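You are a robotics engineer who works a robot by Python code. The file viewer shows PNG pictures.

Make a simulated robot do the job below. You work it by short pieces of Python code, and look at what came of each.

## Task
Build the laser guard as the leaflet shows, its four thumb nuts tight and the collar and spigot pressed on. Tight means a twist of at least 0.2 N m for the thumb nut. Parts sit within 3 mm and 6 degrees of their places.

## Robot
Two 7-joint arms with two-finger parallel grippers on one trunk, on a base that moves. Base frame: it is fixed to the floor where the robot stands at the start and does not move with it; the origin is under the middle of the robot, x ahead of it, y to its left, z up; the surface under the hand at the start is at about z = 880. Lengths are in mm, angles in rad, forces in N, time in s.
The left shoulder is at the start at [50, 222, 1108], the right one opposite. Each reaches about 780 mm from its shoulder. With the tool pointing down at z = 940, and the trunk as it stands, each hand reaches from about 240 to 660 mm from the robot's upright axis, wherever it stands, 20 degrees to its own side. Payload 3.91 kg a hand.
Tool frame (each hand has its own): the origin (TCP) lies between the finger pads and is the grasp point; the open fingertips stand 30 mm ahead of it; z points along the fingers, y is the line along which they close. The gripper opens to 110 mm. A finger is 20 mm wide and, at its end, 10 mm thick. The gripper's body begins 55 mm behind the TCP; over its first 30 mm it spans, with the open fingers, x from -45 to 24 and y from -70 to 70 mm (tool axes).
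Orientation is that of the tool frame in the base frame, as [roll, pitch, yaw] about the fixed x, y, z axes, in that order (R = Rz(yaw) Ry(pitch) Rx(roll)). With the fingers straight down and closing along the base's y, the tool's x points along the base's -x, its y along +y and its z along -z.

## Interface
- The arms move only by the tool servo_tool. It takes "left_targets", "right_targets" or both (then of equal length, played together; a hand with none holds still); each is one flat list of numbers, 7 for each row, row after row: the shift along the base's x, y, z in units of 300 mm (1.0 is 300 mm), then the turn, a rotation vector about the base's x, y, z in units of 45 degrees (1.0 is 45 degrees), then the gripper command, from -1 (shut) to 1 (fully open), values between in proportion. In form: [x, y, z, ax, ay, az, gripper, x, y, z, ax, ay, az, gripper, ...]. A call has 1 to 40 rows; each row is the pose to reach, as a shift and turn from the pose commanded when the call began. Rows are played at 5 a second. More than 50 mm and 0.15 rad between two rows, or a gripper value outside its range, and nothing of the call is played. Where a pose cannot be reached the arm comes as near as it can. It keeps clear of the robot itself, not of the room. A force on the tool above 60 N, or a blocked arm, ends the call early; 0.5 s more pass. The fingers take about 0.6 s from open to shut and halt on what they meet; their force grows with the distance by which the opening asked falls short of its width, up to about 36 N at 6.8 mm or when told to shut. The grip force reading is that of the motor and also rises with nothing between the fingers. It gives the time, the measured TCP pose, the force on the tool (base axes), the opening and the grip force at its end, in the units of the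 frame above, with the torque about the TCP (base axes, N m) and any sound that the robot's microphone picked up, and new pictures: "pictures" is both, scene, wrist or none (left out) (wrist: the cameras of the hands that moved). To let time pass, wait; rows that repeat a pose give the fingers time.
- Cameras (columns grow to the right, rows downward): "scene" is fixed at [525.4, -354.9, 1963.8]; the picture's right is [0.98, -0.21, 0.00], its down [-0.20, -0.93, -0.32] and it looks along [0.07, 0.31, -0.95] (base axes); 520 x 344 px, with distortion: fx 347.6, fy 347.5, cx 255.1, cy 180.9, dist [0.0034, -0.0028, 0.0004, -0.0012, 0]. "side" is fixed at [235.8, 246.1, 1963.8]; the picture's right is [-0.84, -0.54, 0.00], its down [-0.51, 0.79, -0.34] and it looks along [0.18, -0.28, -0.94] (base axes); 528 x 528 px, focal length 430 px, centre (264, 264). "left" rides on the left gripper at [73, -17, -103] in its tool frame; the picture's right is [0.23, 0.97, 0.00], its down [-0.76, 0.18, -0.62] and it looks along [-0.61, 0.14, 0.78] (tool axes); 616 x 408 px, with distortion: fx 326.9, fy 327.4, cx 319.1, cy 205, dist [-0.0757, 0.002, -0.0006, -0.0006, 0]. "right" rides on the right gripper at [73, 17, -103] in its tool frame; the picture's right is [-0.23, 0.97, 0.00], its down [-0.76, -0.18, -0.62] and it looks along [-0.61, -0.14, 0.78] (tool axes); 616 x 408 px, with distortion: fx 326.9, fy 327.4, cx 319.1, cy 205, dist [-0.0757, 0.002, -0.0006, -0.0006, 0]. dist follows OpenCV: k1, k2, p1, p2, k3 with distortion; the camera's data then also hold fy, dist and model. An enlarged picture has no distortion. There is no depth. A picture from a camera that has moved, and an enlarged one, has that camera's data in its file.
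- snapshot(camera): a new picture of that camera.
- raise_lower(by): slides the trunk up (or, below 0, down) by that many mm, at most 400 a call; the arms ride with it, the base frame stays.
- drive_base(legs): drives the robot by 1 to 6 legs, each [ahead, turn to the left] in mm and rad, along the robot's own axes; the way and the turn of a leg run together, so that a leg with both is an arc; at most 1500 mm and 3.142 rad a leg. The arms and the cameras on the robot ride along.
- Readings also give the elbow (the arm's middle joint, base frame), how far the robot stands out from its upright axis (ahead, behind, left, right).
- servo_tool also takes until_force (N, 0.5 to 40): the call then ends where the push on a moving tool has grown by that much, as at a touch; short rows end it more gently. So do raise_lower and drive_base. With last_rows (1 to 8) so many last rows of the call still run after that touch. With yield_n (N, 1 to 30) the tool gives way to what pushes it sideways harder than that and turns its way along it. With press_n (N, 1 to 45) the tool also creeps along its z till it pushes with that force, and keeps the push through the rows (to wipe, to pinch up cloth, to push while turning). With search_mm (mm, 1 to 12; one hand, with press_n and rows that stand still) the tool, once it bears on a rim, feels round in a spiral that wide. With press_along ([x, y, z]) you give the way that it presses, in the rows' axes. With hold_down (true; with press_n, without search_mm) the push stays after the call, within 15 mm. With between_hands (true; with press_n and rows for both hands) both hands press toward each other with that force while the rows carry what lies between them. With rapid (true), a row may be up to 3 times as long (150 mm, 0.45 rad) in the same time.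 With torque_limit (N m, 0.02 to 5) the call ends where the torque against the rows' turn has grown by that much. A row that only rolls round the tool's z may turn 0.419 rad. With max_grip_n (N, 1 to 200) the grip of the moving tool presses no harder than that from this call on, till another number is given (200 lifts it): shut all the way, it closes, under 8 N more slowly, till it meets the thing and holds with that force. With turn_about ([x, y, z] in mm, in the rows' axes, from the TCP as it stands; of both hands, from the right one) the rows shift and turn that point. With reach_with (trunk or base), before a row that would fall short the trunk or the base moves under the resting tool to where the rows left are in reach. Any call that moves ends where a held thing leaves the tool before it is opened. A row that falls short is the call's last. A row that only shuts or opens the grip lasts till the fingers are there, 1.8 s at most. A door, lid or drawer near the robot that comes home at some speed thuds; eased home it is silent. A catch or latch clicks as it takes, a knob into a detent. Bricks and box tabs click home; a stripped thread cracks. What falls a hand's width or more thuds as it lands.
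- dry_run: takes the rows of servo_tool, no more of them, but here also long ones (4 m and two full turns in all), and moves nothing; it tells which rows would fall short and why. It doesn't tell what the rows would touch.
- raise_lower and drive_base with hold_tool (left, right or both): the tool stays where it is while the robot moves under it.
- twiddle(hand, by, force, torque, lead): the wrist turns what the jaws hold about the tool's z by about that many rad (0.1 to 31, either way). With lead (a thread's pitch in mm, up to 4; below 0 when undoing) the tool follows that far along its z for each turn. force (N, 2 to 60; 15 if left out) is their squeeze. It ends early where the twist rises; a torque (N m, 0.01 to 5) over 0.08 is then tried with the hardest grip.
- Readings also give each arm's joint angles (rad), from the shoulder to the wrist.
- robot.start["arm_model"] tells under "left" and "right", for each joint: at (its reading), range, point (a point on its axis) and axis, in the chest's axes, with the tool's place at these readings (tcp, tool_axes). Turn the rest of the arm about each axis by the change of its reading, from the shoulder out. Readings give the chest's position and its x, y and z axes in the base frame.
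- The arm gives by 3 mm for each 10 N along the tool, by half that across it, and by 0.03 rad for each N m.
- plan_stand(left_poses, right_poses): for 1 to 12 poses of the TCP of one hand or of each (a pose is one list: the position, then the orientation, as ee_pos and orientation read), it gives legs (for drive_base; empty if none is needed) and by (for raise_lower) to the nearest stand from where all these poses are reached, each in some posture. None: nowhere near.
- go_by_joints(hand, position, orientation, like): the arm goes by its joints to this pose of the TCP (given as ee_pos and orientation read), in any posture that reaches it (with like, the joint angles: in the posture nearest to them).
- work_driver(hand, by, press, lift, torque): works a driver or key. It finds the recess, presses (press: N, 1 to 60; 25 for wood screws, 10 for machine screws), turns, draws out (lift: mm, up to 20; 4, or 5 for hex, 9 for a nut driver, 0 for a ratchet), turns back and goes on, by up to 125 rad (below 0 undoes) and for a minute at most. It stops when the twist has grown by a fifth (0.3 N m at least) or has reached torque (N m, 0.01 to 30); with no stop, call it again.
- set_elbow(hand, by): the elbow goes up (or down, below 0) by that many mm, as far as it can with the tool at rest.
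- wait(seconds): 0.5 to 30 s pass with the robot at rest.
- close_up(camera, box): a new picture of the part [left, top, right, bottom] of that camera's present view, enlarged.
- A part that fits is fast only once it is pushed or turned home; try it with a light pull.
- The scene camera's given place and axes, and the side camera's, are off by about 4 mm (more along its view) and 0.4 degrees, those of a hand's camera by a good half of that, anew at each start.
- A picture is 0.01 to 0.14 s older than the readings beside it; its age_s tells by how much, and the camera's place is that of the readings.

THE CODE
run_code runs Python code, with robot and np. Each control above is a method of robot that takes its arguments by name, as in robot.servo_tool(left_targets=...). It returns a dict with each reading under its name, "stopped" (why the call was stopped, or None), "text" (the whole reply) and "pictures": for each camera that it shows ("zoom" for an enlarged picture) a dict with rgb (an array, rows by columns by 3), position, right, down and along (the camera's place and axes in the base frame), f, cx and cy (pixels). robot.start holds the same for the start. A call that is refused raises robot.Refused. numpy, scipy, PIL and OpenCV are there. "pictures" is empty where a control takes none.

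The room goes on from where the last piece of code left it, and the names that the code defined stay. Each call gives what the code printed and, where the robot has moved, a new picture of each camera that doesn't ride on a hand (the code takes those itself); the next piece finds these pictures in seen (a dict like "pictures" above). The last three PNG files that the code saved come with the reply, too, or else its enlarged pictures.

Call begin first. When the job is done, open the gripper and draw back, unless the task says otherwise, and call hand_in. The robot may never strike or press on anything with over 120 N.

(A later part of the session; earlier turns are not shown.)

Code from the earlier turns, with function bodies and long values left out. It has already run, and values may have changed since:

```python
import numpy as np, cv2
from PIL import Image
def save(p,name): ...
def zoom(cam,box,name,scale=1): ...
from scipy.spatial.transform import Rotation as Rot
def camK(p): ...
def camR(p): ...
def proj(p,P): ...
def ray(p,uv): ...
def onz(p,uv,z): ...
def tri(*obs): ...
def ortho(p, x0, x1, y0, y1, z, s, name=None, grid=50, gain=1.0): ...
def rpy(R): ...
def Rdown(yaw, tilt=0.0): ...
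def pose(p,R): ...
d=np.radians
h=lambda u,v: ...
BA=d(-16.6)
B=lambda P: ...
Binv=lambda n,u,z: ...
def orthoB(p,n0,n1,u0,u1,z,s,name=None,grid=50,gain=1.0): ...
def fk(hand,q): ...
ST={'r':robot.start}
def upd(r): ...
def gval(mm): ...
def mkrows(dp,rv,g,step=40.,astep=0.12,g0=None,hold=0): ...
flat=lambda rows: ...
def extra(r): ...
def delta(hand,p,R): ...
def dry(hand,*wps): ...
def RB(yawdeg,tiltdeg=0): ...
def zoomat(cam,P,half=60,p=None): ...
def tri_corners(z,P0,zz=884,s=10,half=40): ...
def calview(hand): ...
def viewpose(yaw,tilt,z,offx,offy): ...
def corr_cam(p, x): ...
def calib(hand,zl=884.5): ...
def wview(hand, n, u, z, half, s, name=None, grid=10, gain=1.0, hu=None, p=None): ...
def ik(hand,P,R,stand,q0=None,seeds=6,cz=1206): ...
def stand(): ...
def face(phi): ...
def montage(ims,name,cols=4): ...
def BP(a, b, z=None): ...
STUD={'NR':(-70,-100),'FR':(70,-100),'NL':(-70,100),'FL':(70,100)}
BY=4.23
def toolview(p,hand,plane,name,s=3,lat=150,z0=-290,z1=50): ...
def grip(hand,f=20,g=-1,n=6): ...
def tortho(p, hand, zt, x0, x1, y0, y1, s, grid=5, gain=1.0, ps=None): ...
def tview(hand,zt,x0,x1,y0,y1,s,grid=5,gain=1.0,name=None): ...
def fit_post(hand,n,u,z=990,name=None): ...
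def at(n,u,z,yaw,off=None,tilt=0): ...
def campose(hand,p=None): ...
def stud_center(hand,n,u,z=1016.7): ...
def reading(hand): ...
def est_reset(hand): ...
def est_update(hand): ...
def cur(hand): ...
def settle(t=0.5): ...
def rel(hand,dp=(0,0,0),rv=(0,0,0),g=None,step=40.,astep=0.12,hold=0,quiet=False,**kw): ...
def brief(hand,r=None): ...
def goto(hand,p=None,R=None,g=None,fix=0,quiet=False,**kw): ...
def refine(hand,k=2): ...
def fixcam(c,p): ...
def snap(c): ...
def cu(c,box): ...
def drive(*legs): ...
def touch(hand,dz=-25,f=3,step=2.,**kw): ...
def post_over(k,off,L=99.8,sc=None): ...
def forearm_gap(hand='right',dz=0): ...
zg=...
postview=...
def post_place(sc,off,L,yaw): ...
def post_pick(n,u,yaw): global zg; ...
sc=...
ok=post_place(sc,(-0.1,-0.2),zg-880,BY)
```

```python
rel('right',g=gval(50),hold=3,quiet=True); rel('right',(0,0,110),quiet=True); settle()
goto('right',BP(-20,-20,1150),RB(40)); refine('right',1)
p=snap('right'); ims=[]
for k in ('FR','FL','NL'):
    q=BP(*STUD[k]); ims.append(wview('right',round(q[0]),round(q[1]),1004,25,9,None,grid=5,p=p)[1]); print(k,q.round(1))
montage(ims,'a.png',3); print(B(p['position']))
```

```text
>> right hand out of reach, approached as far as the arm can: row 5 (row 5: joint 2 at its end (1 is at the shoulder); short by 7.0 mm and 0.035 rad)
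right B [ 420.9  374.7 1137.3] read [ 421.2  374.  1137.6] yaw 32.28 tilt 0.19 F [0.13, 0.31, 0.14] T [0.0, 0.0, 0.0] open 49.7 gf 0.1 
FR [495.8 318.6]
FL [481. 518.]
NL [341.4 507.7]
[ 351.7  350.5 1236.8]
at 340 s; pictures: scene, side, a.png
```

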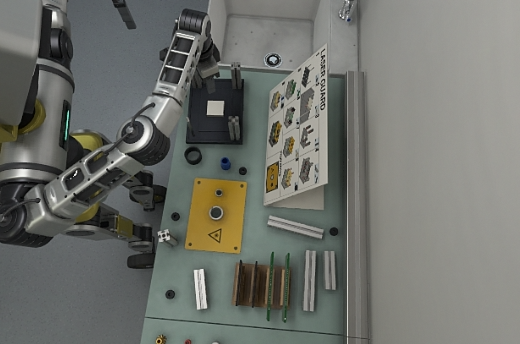

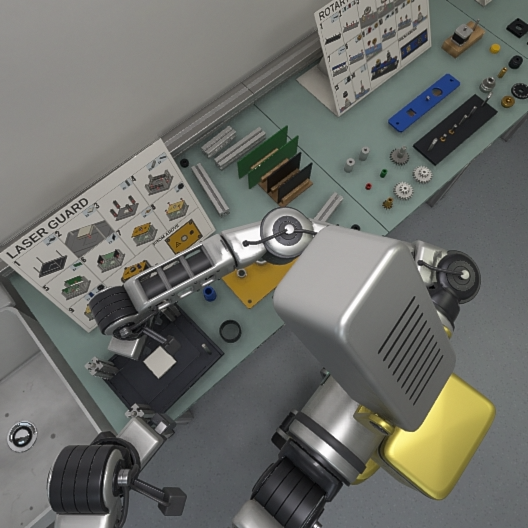

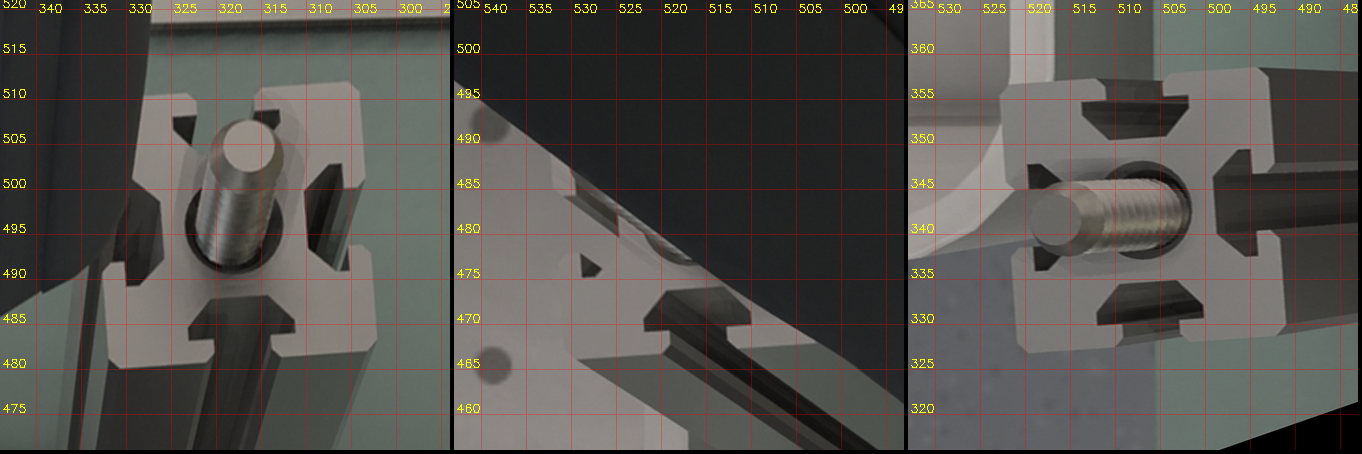

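```python
t=dry('right',(Binv(420,100,1130),RB(20)),(Binv(345,-47,1065),RB(20)),(Binv(340,-47,980),RB(20)),(Binv(340,-47,1050),RB(20)),(Binv(400,50,1150),RB(20))); print(t)
if t.startswith('every'):
    goto('right',Binv(420,100,1130),RB(20),quiet=True)
    goto('right',Binv(345,-47,1065),RB(20))
    zz,im=wview('right',340,-47,990,32,10,'a.png',grid=5)
```

```text
every row is in reach
right B [ 345.2  -45.9 1063.3] read [ 345.6  -45.5 1062.6] yaw 19.96 tilt 0.36 F [-0.09, 0.03, -0.02] T [0.0, -0.01, 0.0] open 49.7 gf 0.1
at 344 s; pictures: scene, side, a.png
```

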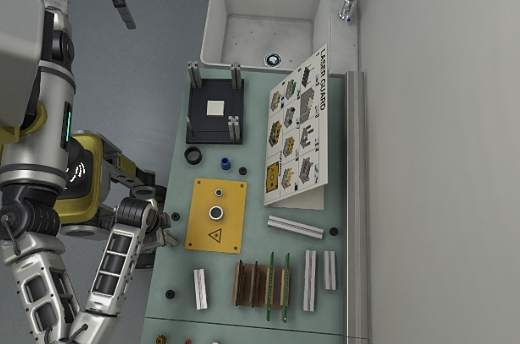

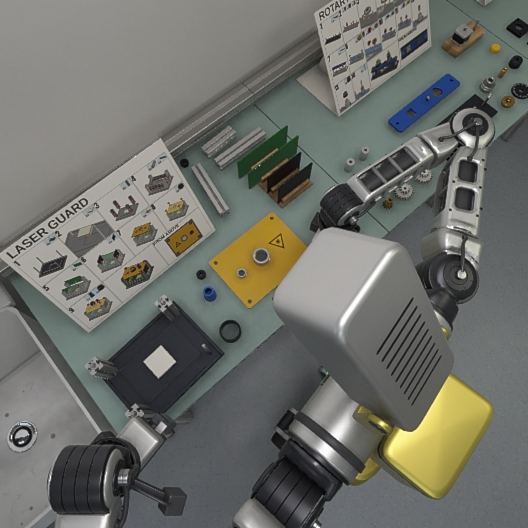

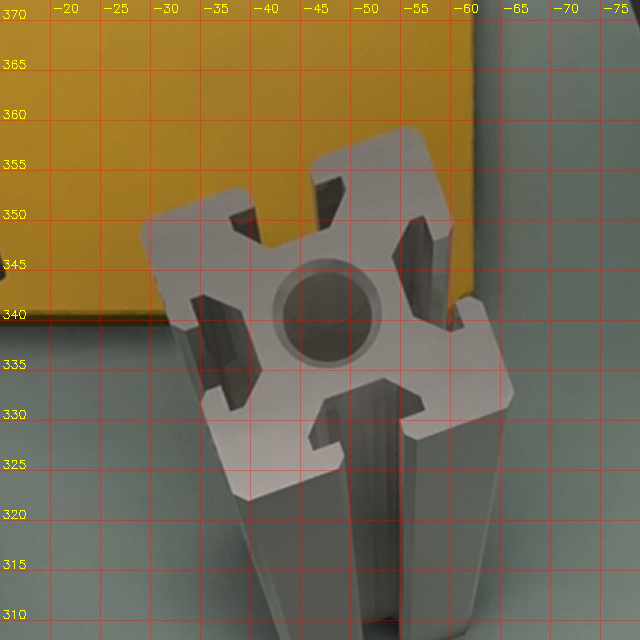

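```python
goto('right',*at(340.7,-47.7,1035,19.9),fix=1)
r=goto('right',*at(340.7,-47.7,981,19.9),until_force=4,step=5)
if not r['bad']:
    grip('right',30); zg=cur('right')[0][2]
    rel('right',(0,0,15),step=5,quiet=True); rel('right',(0,0,55),quiet=True); settle()
    goto('right',Binv(400,50,1150),RB(10))
    t=dry('right',(BP(*STUD['NR'],1188),RB(BY)),(BP(*STUD['NR'],990),RB(BY))); print(t)
    if t.startswith('every'):
        goto('right',BP(*STUD['NR'],1188),RB(BY)); refine('right',1)
        q=BP(*STUD['NR']); sc,_,i3=stud_center('right',round(q[0]),round(q[1])); print(q,sc)
        postview(zg,extra_=[i3])
```

```text
right B [ 340.7  -47.7 1035. ] read [ 341.4  -48.3 1035.5] yaw 19.84 tilt 0.19 F [0.21, -0.42, -0.04] T [-0.02, 0.01, 0.01] open 49.7 gf 0.0 
right B [340.9 -47.7 981.2] read [341.9 -47.6 982.3] yaw 19.90 tilt 0.27 F [-0.21, 0.24, 0.12] T [-0.04, -0.03, 0.01] open 49.7 gf 0.0 
right B [340.9 -47.7 981.2] read [341.9 -47.6 982.3] yaw 19.90 tilt 0.23 F [0.3, 0.02, 0.12] T [-0.05, 0.01, 0.0] open 29.9 gf 29.7 
right B [ 399.4   49.7 1150.5] read [ 399.7   49.  1151.4] yaw 10.32 tilt 0.07 F [-0.19, 0.0, -1.54] T [0.0, 0.05, 0.0] open 29.9 gf 30.1 
every row is in reach
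right B [ 355.3  307.9 1188.2] read [ 356.1  308.  1188.9] yaw 4.19 tilt 0.15 F [0.26, -0.33, -1.63] T [0.0, 0.01, 0.03] open 29.9 gf 29.6 
[356.16671845 308.25917411] [356.25  307.875]
at 361 s; pictures: scene, side, a.png
```

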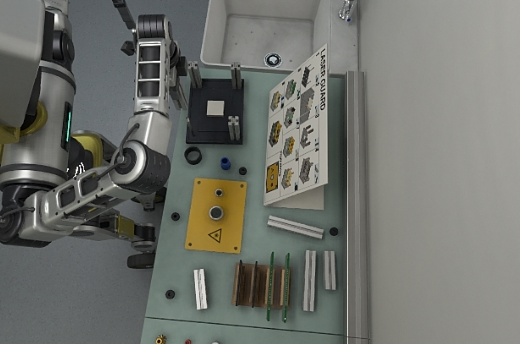

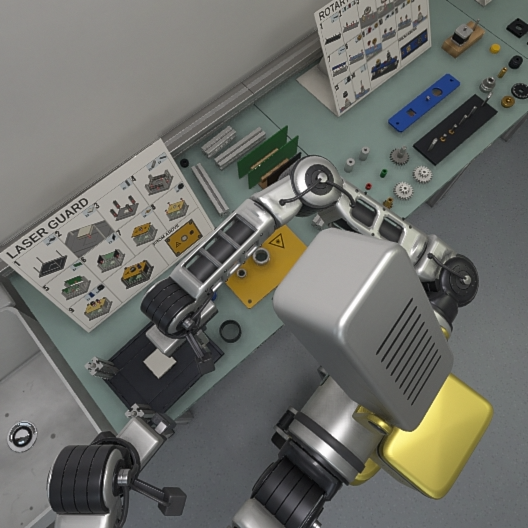

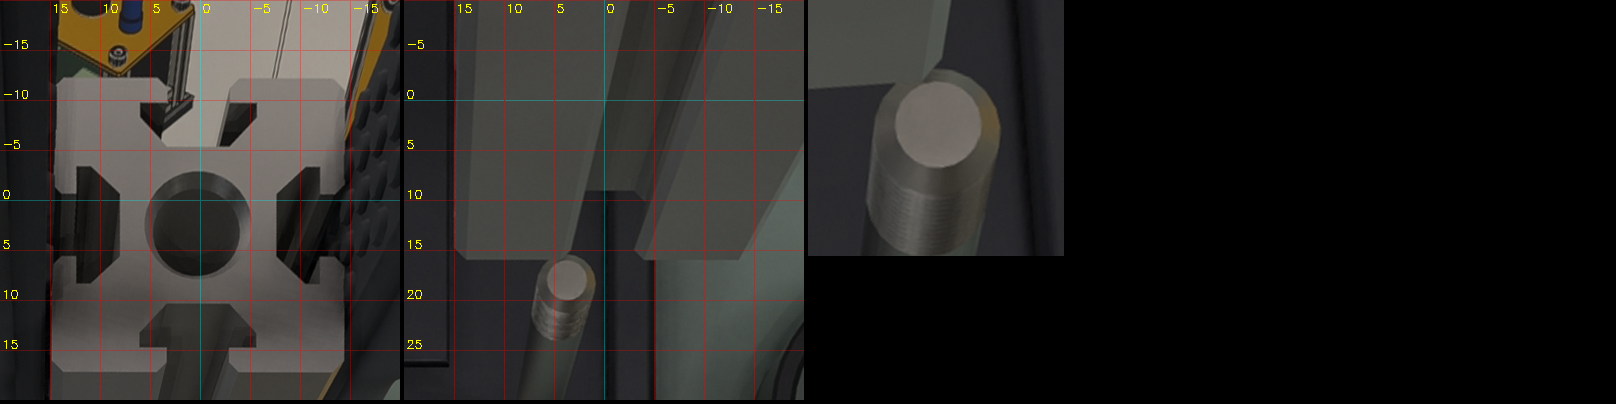

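```python
def feel(hand='right',n=6,f=2.0,dz=-1):
    for i in range(n):
        rel(hand,(0,0,dz),quiet=True,hold=2); settle()
        if ST['r'][hand+'_mean force'][2]>f: break
    brief(hand)
ok=post_place(sc,(0.8,0.1),zg-880,BY)
z=cur('right')[0][2]-(zg-880)
if z<897.5:
    feel(); print(reading('right')[0][2]-(zg-880))
    rel('right',g=gval(50),hold=3,quiet=True); rel('right',(0,0,110),quiet=True); settle()
    goto('right',BP(-40,-60,1130),RB(20))
    p=snap('right'); q=BP(*STUD['NR'])
    montage([wview('right',round(q[0]),round(q[1]),1003.2,25,9,None,grid=5,p=p)[1],p['rgb']],'a.png',2); print(B(p['position']))
```

```text
right B [ 357.1  307.8 1123.2] read [ 358.6  307.5 1123.9] yaw 4.19 tilt 0.27 F [-0.05, 0.06, -1.53] T [-0.02, -0.01, -0.01] open 29.9 gf 29.2 
right B [ 357.1  307.7 1103.2] read [ 356.7  307.3 1102.6] yaw 4.19 tilt 0.24 F [-0.09, 0.41, -1.91] T [0.0, 0.03, 0.01] open 29.9 gf 30.0 
right B [ 357.4  307.8 1011.3] read [ 358.9  307.6 1011.7] yaw 4.19 tilt 0.24 F [-0.27, -0.14, -1.46] T [0.01, 0.01, 0.0] open 29.9 gf 29.4 
   >> stopped in row 10 (right hand): the force on the tool changed by as much as was asked; the commanded pose now lies on the row's line, as far along as the tool got
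right B [357.5 307.9 997.7] read [358.1 307.2 998.4] yaw 4.19 tilt 0.27 F [0.23, 0.0, 0.0] T [-0.01, 0.04, -0.01] open 29.9 gf 29.7 
foot z 896.5538203665192
right B [357.5 307.9 995.7] read [358.1 307.2 998.3] yaw 4.19 tilt 0.24 F [0.05, -0.86, 2.49] T [0.03, 0.05, 0.0] open 29.9 gf 29.5 
897.1066085637804
right B [ 383.2  350.2 1130. ] read [ 383.8  348.9 1129.5] yaw 20.19 tilt 0.41 F [0.26, 0.01, 0.03] T [-0.02, 0.0, -0.02] open 49.7 gf 0.1 
[ 310.1  340.5 1228.1]
at 382 s; pictures: scene, side, a.png
```

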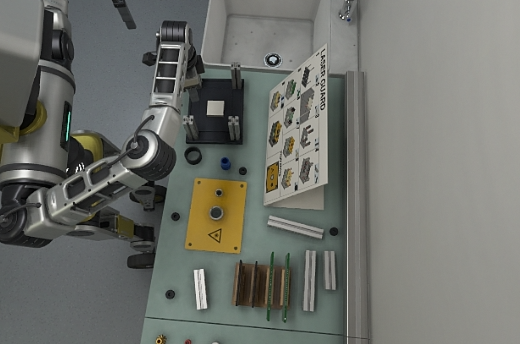

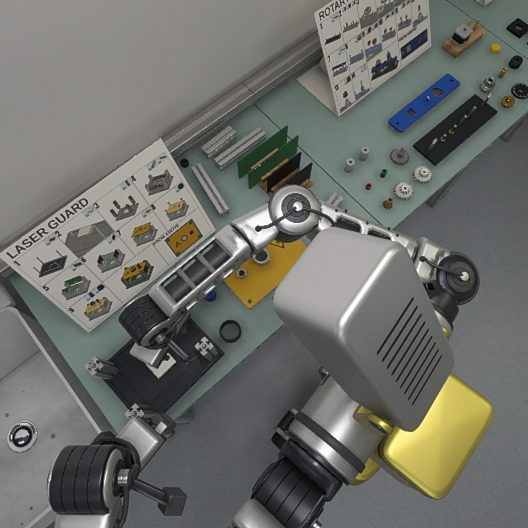

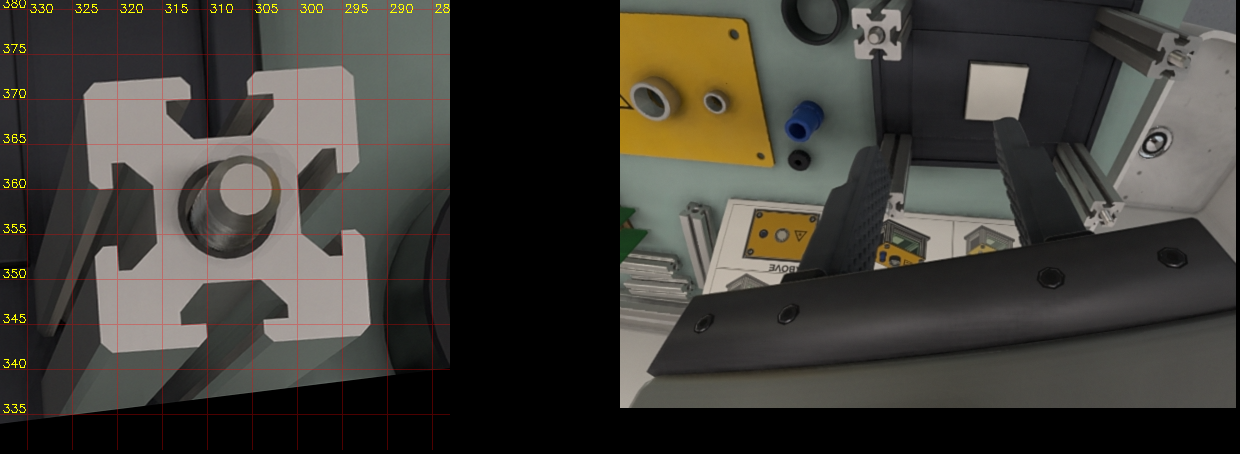

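```python
t=dry('right',(BP(-10,-30,1100),RB(-100))); print(t)
goto('right',BP(-10,-30,1100),RB(-100))
p=snap('right'); q=BP(*STUD['NR']); ims=[wview('right',round(q[0]),round(q[1]),1003.2,25,9,None,grid=5,p=p)[1]]
ims.append(wview('right',round(q[0]),round(q[1])+5,894,35,6.4,None,grid=5,p=p,gain=2)[1])
montage(ims,'a.png',2); print(B(p['position']))
```

```text
right hand would fall short: row 1 (row 1: joint 2 at its end (1 is at the shoulder); short by 3.0 mm and 0.087 rad; no clear posture reaches the last pose from here; it does with the base 100.0 mm ahead and 0.0 to the left; it does with the tool turned by [0.244, 0.087, 0.0] rad about the base axes; with reach_with the robot looks for a place from which the rows are in reach)
   >> right hand out of reach, approached as far as the arm can: row 18 (row 18: joint 2 at its end (1 is at the shoulder); short by 3.0 mm and 0.052 rad)
right B [ 410.8  379.5 1100.8] read [ 411.2  378.9 1100.7] yaw -97.11 tilt 0.19 F [0.11, -0.12, -0.01] T [0.01, 0.02, -0.01] open 49.7 gf 0.1 
[ 436.   448.  1199.5]
at 386 s; pictures: scene, side, a.png
```

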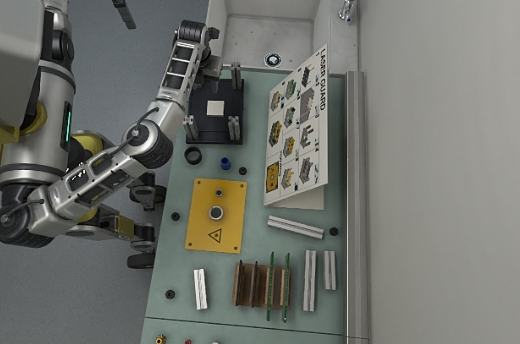

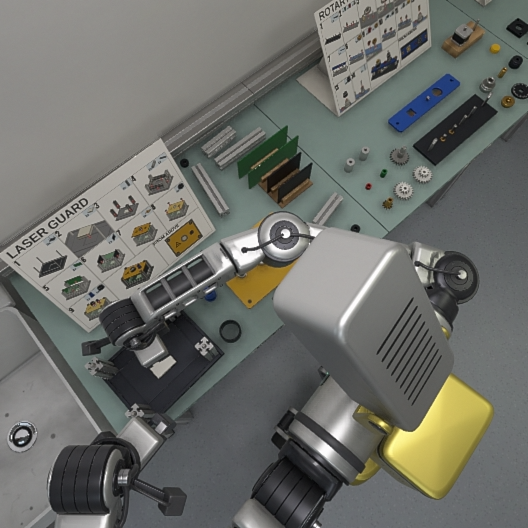

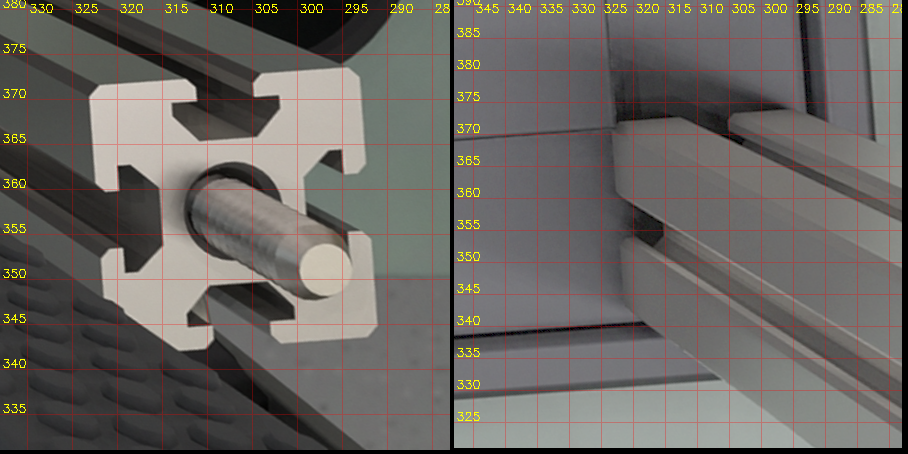

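```python
goto('right',Binv(430,100,1130),RB(-30),quiet=True)
goto('right',Binv(440,-185,1010),RB(11),g=gval(100)); refine('right',2); brief('right')
def rview(hand,n,u,z,yaw,hl,hw,s,name=None,grid=5,gain=1.0,p=None):
    # rectified view in axes turned by yaw about (n,u): a up (half hw), b to the left (half hl)
    Rz=Rot.from_euler('z',BA+d(yaw)).as_matrix(); P=Binv(n,u,z); Rt=Rz@np.diag([-1,1,-1.])
    p=p or snap(hand)
    q=proj(p,[P+Rt@np.array([x,y,0]) for x in(-hw,hw) for y in(-hl,hl)])
    Hh,W=p['rgb'].shape[:2]
    lo=np.clip(q.min(0)-4,0,[W-10,Hh-10]); hi=np.clip(q.max(0)+4,lo+10,[W,Hh])
    zz=cu(hand,[lo[0],lo[1],hi[0],hi[1]])
    im=tortho(zz,hand,0,-hw,hw,-hl,hl,s,grid,gain,ps=(P,Rt))
    if name: Image.fromarray(im).save(name)
    return im
def shift(n,u,yaw,x,y):
    # x is down in the rview picture, y is to the left
    c,s=np.cos(d(yaw)),np.sin(d(yaw)); return n-x*c-y*s, u-x*s+y*c
rview('right',447,-178,910,11,65,25,10,'a.png')
```

```text
right B [ 440.4 -185.2 1009.8] read [ 440.5 -185.2 1010.4] yaw 10.89 tilt 0.47 F [0.11, -0.18, 0.12] T [0.01, 0.0, -0.02] open 99.5 gf 0.1 
right B [ 440.8 -185.2 1010.3] read [ 441.8 -185.3 1011. ] yaw 10.89 tilt 0.47 F [0.03, 0.05, 0.12] T [-0.03, 0.01, -0.01] open 99.5 gf 0.1
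at 396 s; pictures: scene, side, a.png
```

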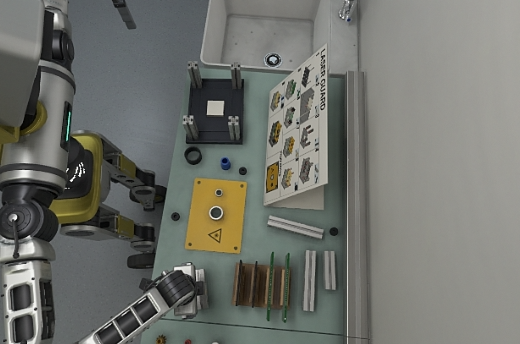

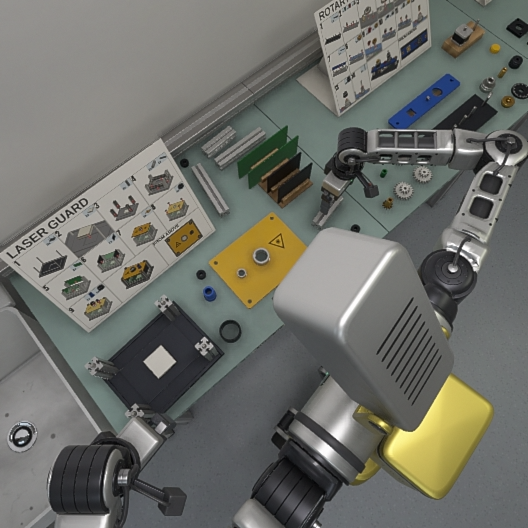

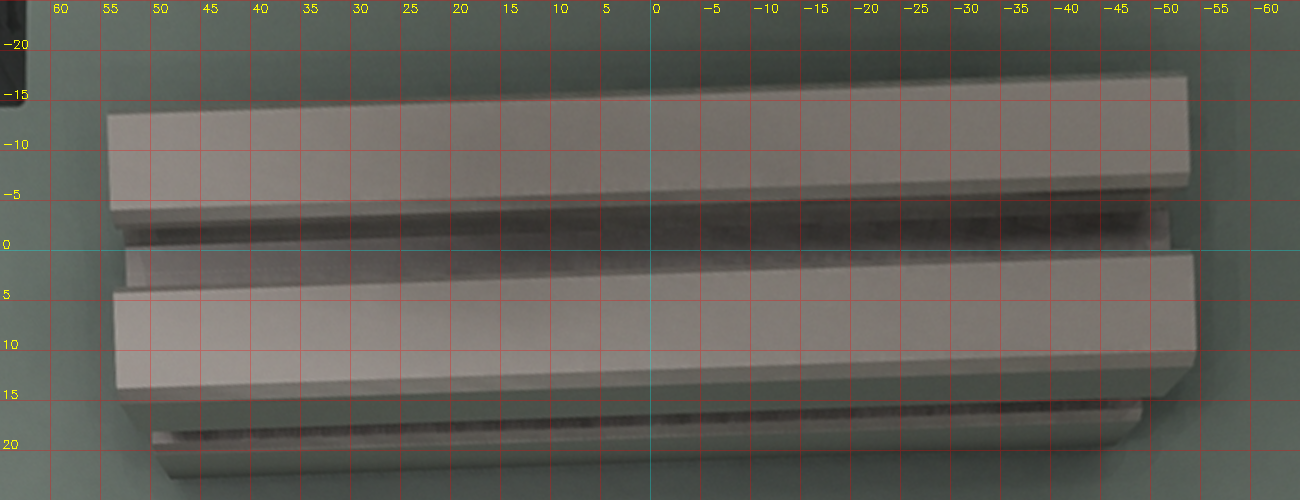

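```python
n,u=shift(447,-178,11,-1.75,-0.15); yaw=13.02-90; print(n,u)
def rail_pick(n,u,yaw,op=50,ztop=990):
    global zg
    goto('right',*at(n,u,ztop,yaw),g=gval(op),fix=1,quiet=True)
    goto('right',*at(n,u,950,yaw),step=15,fix=1,quiet=True); refine('right',2); goto('right',*at(n,u,950,yaw),fix=1)
    r=goto('right',*at(n,u,919,yaw),until_force=4,step=4)
    if r['bad']: return None
    grip('right',36); P,R=cur('right'); zg=P[2]
    off=R.T@(Binv(n,u,880)-P); print('rail foot in tool',off.round(2))
    rel('right',(0,0,15),step=5,quiet=True); settle(); brief('right')
    return off
print(dry('right',at(n,u,1000,yaw),at(n,u,919,yaw)))
off=rail_pick(n,u,yaw)
if off is not None:
    rel('right',(0,0,120),quiet=True); settle()
    _,i1=tview('right',zg-910,-35,65,-25,25,8,5)
    montage([i1,snap('right')['rgb']],'a.png',2)
```

```text
448.7464689203399 -177.8133283356082
every row is in reach
right B [ 448.7 -177.8  950. ] read [ 449.6 -179.1  949.2] yaw -77.17 tilt 0.26 F [0.11, -0.28, -0.14] T [0.0, 0.06, 0.03] open 49.9 gf 0.0 
right B [ 448.8 -177.8  919.1] read [ 449.7 -177.7  918.8] yaw -77.23 tilt 0.44 F [-0.04, 0.47, -0.21] T [0.03, -0.01, 0.01] open 49.9 gf 0.1 
right B [ 448.8 -177.8  919.1] read [ 449.7 -177.9  918.9] yaw -77.23 tilt 0.44 F [-0.28, -0.13, -0.14] T [0.0, -0.01, 0.03] open 29.7 gf 35.9 
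rail foot in tool [-1.000e-02  2.000e-01  3.905e+01]
right B [ 448.7 -178.   933.8] read [ 449.3 -179.2  932.5] yaw -77.23 tilt 0.44 F [0.25, -0.05, -1.81] T [0.03, 0.02, -0.02] open 29.7 gf 35.8
at 418 s; pictures: scene, side, a.png
```

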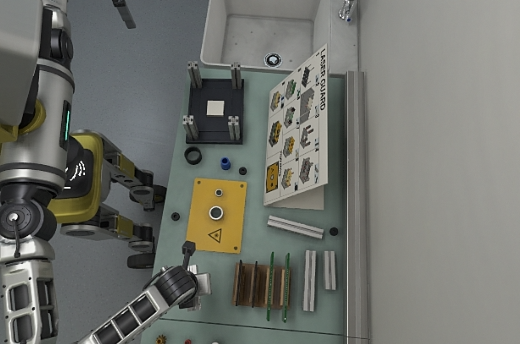

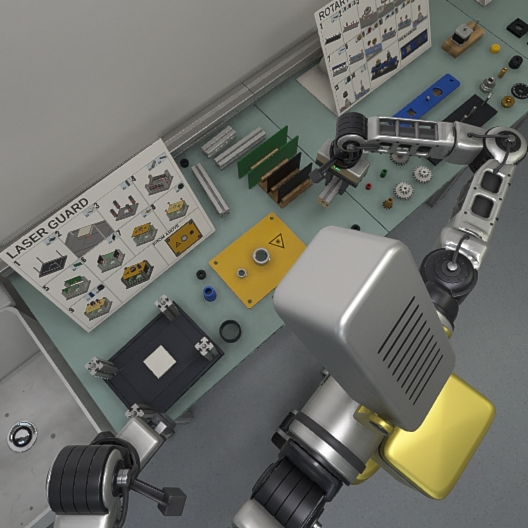

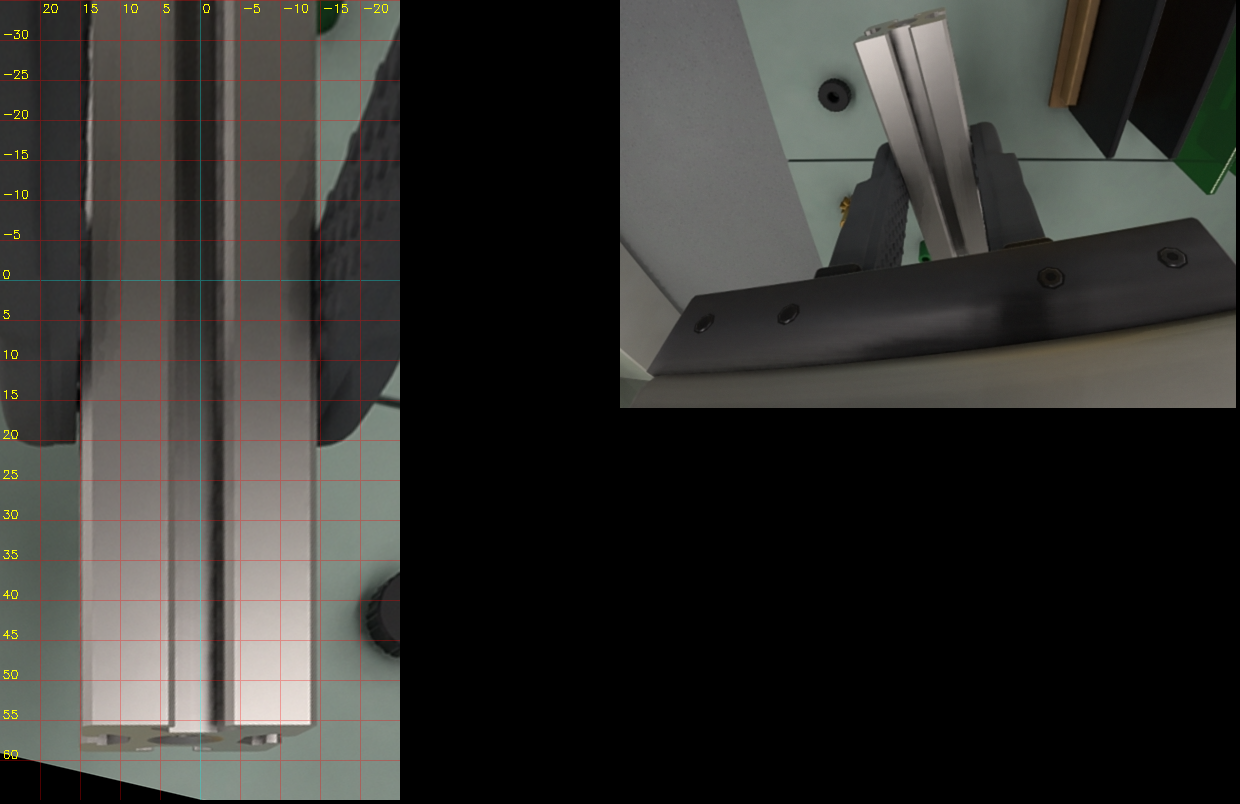

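```python
t=dry('right',(Binv(440,50,1110),RB(-30)),(BP(-22,-100,1075),RB(BY)),(BP(0,-100,1075),RB(BY)),(BP(0,-100,930),RB(BY))); print(t)
goto('right',Binv(440,50,1110),RB(-30),quiet=True)
goto('right',BP(-22,-100,1075),RB(BY),fix=1); refine('right',2); brief('right')
q=BP(-60,-100)
i1=rview('right',q[0],q[1],1003.2,BY,22,20,14,None,grid=5)
_,i2=tview('right',zg-910,35,65,-22,22,14,5)
montage([i1,i2],'a.png',2)
```

```text
every row is in reach
right B [ 404.   311.8 1075. ] read [ 404.2  310.8 1075. ] yaw 4.42 tilt 0.15 F [0.02, 0.09, -1.91] T [-0.01, -0.01, 0.0] open 29.7 gf 36.0 
right B [ 404.3  311.9 1074.6] read [ 405.1  311.  1075.2] yaw 4.42 tilt 0.15 F [-0.32, -0.18, -1.49] T [0.01, -0.01, 0.0] open 29.7 gf 36.5
at 428 s; pictures: scene, side, a.png
```

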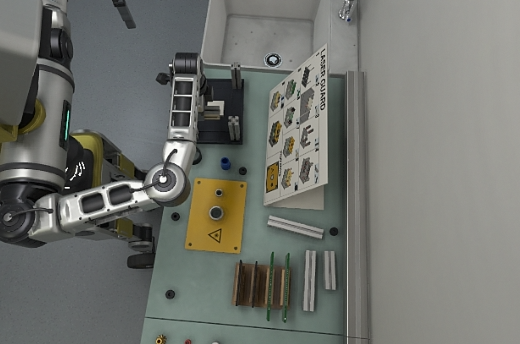

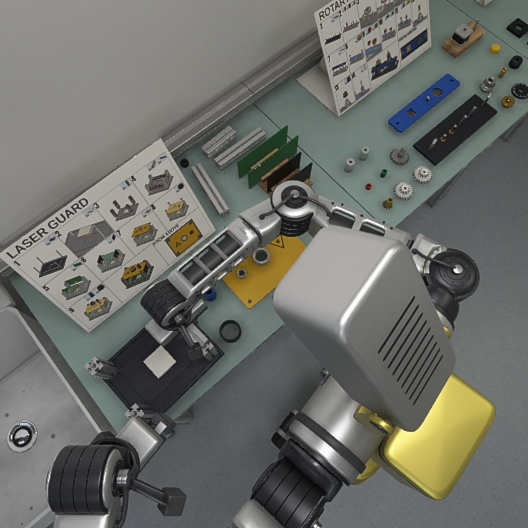

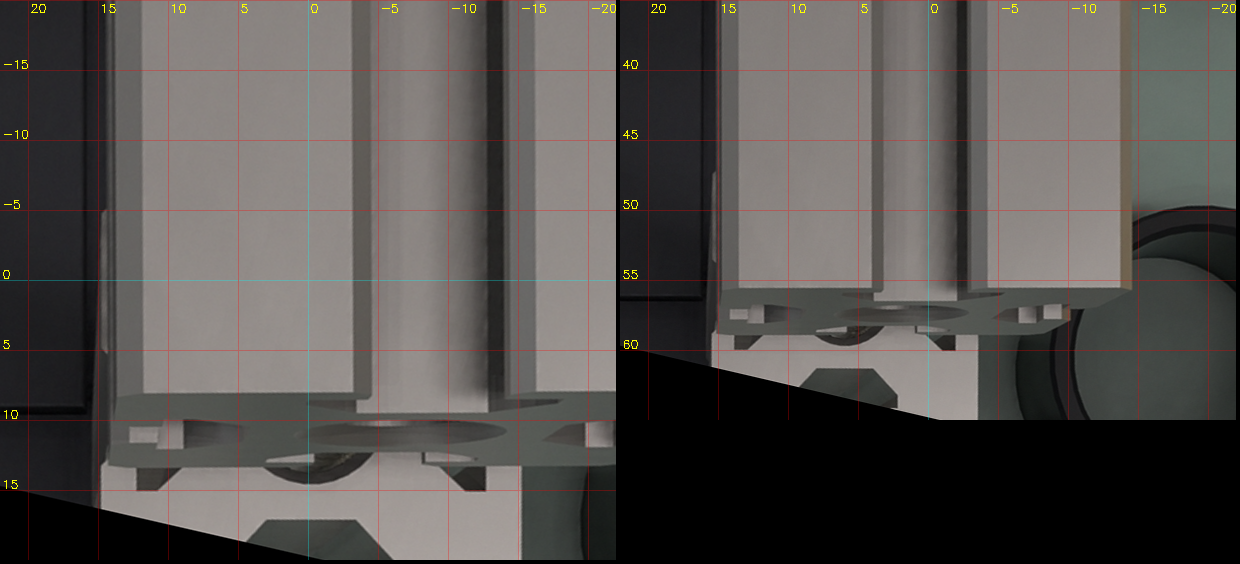

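```python
def rail_down(a,b,yaw,off):
    R=RB(yaw); P=BP(a,b,1009)-R@np.array(off)
    goto('right',P+[0,0,22],R,fix=1,quiet=True); goto('right',P,R,step=6,fix=1,until_force=2.5)
    r=rel('right',(0,0,-14),step=1.5,until_force=2.5,quiet=True); settle(); brief('right')
    return r
r=rail_down(0.85,-100.25,BY,(1.4,-0.1,39.1))
_,i2=tview('right',zg-910,35,65,-22,22,14,5)
montage([i2,snap('right')['rgb']],'a.png',2)
```

```text
right B [ 428.2  313.4 1048.1] read [ 428.4  313.4 1049.1] yaw 4.02 tilt 0.21 F [-0.11, -0.11, -1.57] T [-0.03, 0.0, 0.02] open 29.7 gf 35.6 
right B [ 428.2  313.4 1034.1] read [ 428.1  313.5 1034.2] yaw 4.02 tilt 0.21 F [-0.13, -0.13, -1.75] T [-0.02, -0.05, -0.03] open 29.7 gf 36.0
at 436 s; pictures: scene, side, a.png
```

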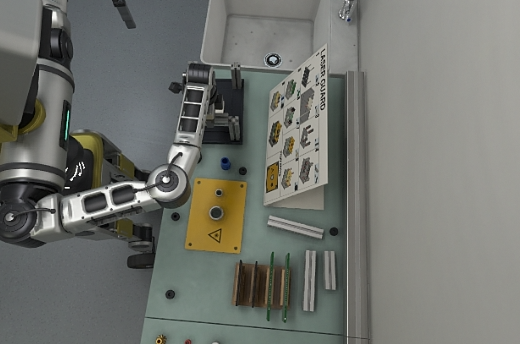

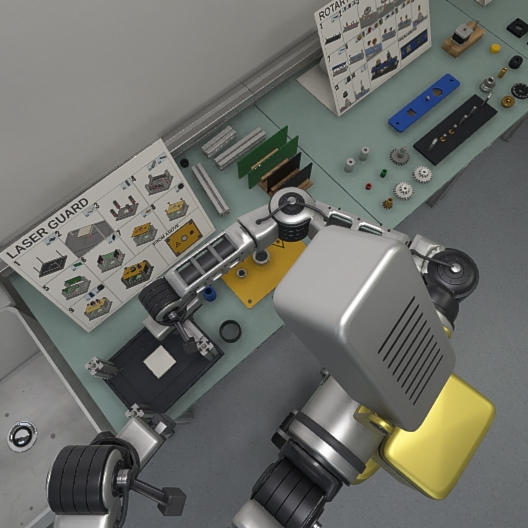

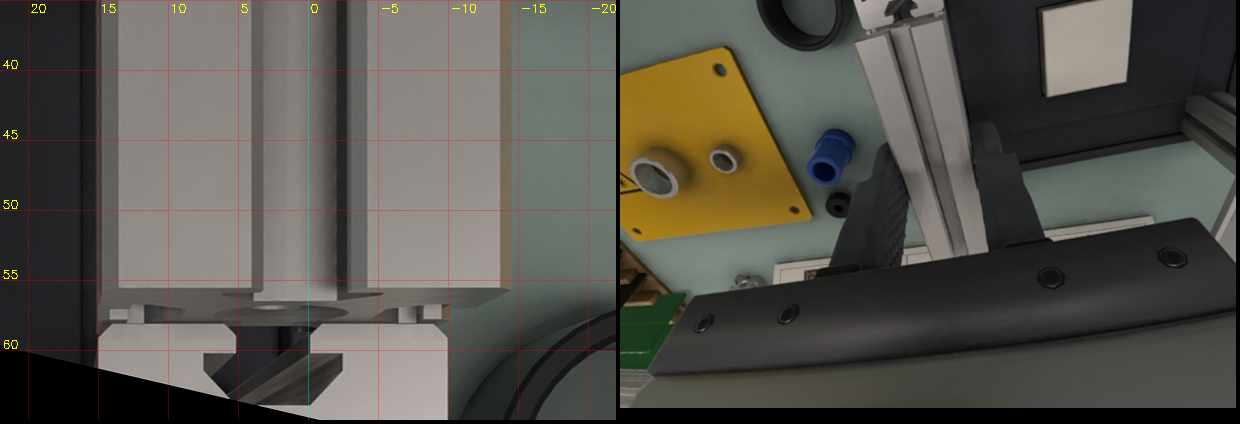

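```python
av=BP(1,0,0)-BP(0,0,0); bv=BP(0,1,0)-BP(0,0,0)
rel('right',av*0.5,quiet=True)
def rail_seat(L=39.1):
    dz=cur('right')[0][2]-L-903
    r=rel('right',(0,0,-dz),step=5,until_force=3,quiet=True); settle(); brief('right')
    if r['bad']: return False
    r=touch('right',-14,f=4,step=1.5); feel(); z=cur('right')[0][2]-L; print('foot',z)
    return z<895.6
ok=rail_seat()
save(snap('right'),'a.png')
```

```text
right B [428.5 313.5 942.1] read [429.  312.5 942.7] yaw 4.02 tilt 0.21 F [-0.26, 0.02, -1.58] T [0.01, -0.03, 0.04] open 29.7 gf 36.2 
   >> stopped in row 9 (right hand): the force on the tool changed by as much as was asked; the commanded pose now lies on the row's line, as far along as the tool got
right B [428.1 314.3 935.8] read [428.8 312.9 936.1] yaw 4.02 tilt 0.21 F [0.2, -0.07, -1.7] T [0.0, 0.04, 0.02] open 29.7 gf 36.1 
right B [428.1 314.3 932.8] read [427.9 312.7 932.6] yaw 3.96 tilt 0.21 F [0.41, 0.92, 2.74] T [-0.02, 0.02, -0.02] open 29.7 gf 36.2 
foot 893.7033956259843
at 448 s; pictures: scene, side, a.png
```

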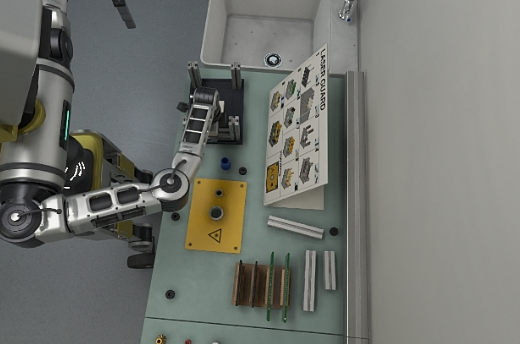

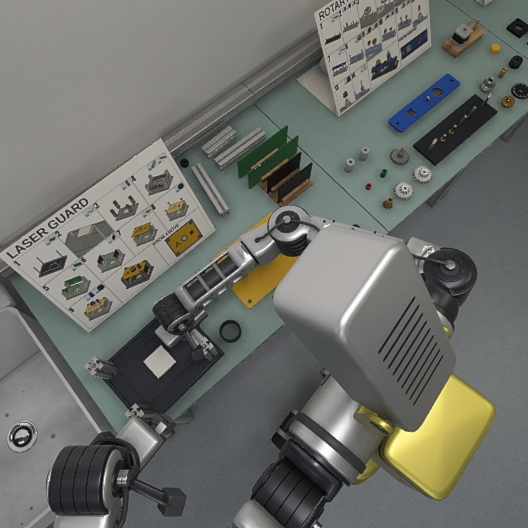

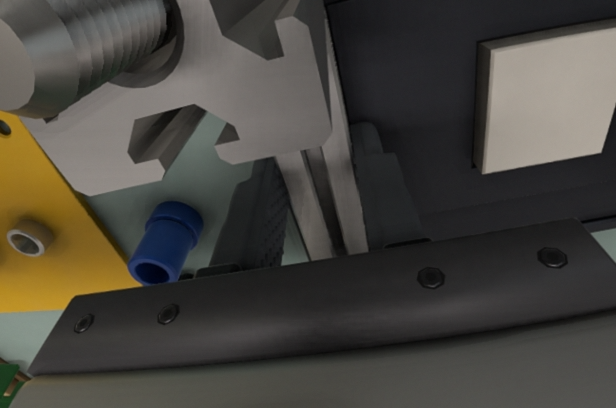

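```python
rel('right',g=gval(44),hold=3,quiet=True); rel('right',(0,0,30),step=10,quiet=True); rel('right',(0,0,130),quiet=True); settle()
goto('right',Binv(440,150,1130),RB(-40),quiet=True)
face(50); 
n0,u0,ph=stand(); drive(((90-n0)/np.cos(d(ph)),0))
brief('right')
t=dry('right',(Binv(560,150,1140),RB(-40)),(Binv(640,-60,1140),RB(-20)),(Binv(760,-125,1040),RB(0)),(Binv(826,-92,1040),RB(-90)),(Binv(826,-92,919),RB(-90))); print(t)
```

```text
stand [ 37.4 126.7  49.7] stop: None
stand [ 84.9 189.2  49.9] stop: None
right B [ 383.2  465.6 1129.5] read [ 383.8  465.2 1129.6] yaw 0.01 tilt 0.19 F [-0.01, -0.1, -0.16] T [0.01, 0.01, 0.01] open 43.7 gf 0.0 
every row is in reach
at 461 s; pictures: scene, side
```

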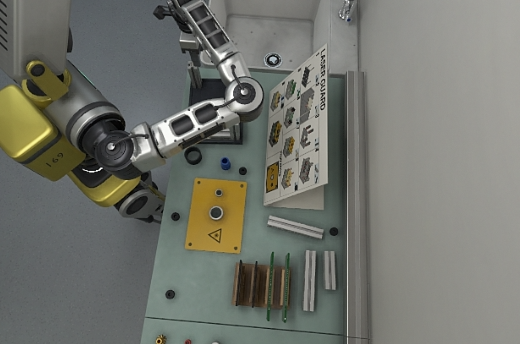

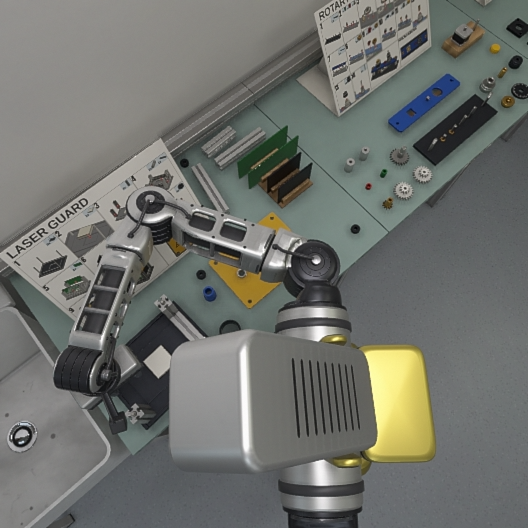

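```python
goto('right',Binv(540,150,1140),RB(-10),quiet=True)
goto('right',Binv(640,-70,1140),RB(0),quiet=True,g=1)
goto('right',Binv(775,-135,1060),RB(0),fix=1); refine('right',2); brief('right'); print(B(np.array(ST['r']['right_elbow'])))
p=snap('right')
i1=rview('right',765,-125,910,0,95,22,7,None,grid=5,p=p)
i2=rview('right',823,-92,910,0,95,22,7,None,grid=5,p=p)
montage([i2,i1],'a.png',1); save(p,'b.png')
```

```text
>> right hand out of reach, approached as far as the arm can: row 5 (row 5: joint 7 at its end (1 is at the shoulder); short by 9.0 mm and 0.0 rad)
right B [ 768.3 -131.6 1064.1] read [ 768.5 -132.1 1063.4] yaw 0.01 tilt 0.19 F [0.0, 0.28, 0.28] T [0.01, -0.02, 0.01] open 109.7 gf 0.1 
right B [ 768.3 -131.2 1063.9] read [ 769.5 -131.5 1063.1] yaw 0.01 tilt 0.19 F [0.1, 0.02, -0.3] T [0.02, 0.02, 0.0] open 109.7 gf 0.1 
[ 481.6 -149.  1247.8]
at 473 s; pictures: scene, side, a.png, b.png
```

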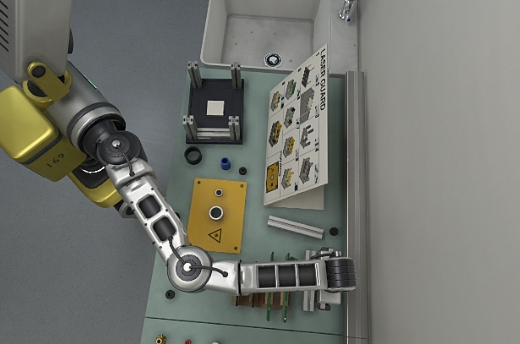

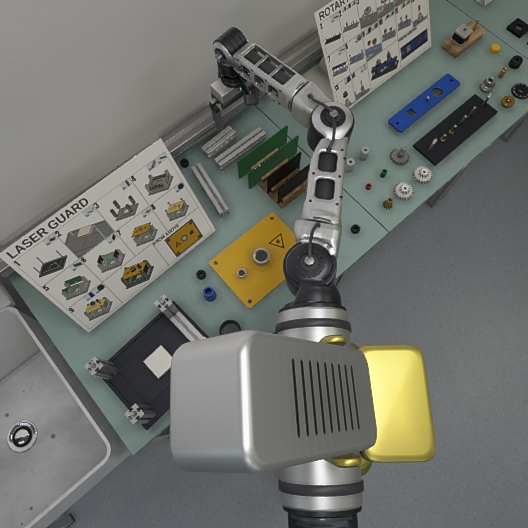

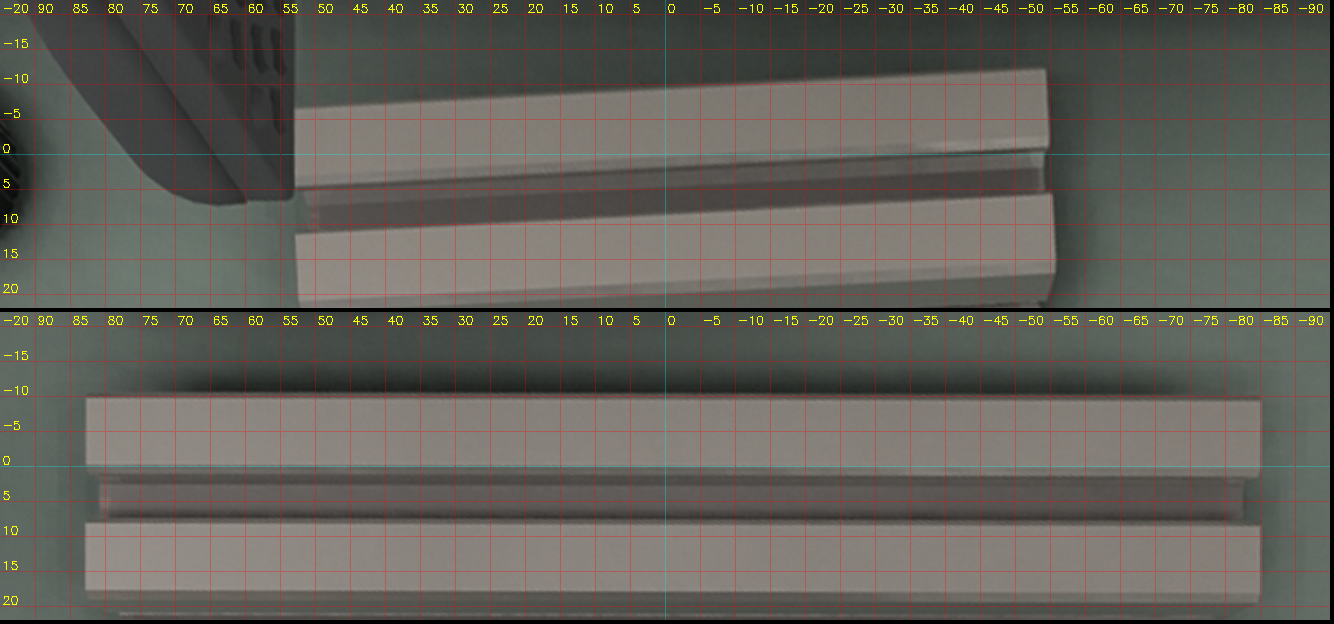

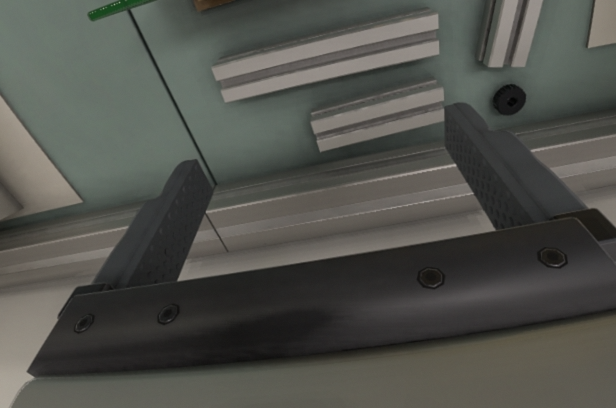

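```python
t=dry('right',at(760.8,-97.2,1020,-90.2),at(760.8,-97.2,919,-90.2)); print(t)
off=rail_pick(760.8,-97.2,-90.2,op=44,ztop=1020)
if off is not None:
    rel('right',(0,0,130),quiet=True); settle(); brief('right')
    _,i1=tview('right',zg-910,-35,65,-25,25,7,5)
    _,i2=tview('right',zg-910,35,65,-22,22,14,5)
    montage([i1,i2],'a.png',2)
```

```text
every row is in reach
right B [760.8 -97.2 950. ] read [761.1 -97.1 950.5] yaw -90.12 tilt 0.21 F [-0.05, -0.17, -0.12] T [-0.01, -0.02, -0.03] open 44.0 gf 0.1 
right B [760.7 -97.4 919. ] read [760.2 -98.1 919. ] yaw -90.52 tilt 0.19 F [0.12, -0.07, -0.38] T [-0.01, 0.04, -0.01] open 44.0 gf 0.0 
right B [760.7 -97.4 919. ] read [760.3 -98.2 919.1] yaw -90.52 tilt 0.19 F [0.21, -0.3, 0.22] T [0.01, 0.04, 0.02] open 29.8 gf 36.1 
rail foot in tool [ 0.09  0.21 38.95]
right B [760.6 -97.4 933.8] read [760.1 -97.8 932.9] yaw -90.58 tilt 0.36 F [0.34, -0.03, -2.7] T [0.07, -0.04, 0.01] open 29.8 gf 36.0 
right B [ 760.7  -97.1 1063.7] read [ 760.9  -97.2 1064. ] yaw -90.46 tilt 0.36 F [0.21, -0.01, -2.48] T [0.08, -0.03, -0.05] open 29.8 gf 36.3
at 496 s; pictures: scene, side, a.png
```

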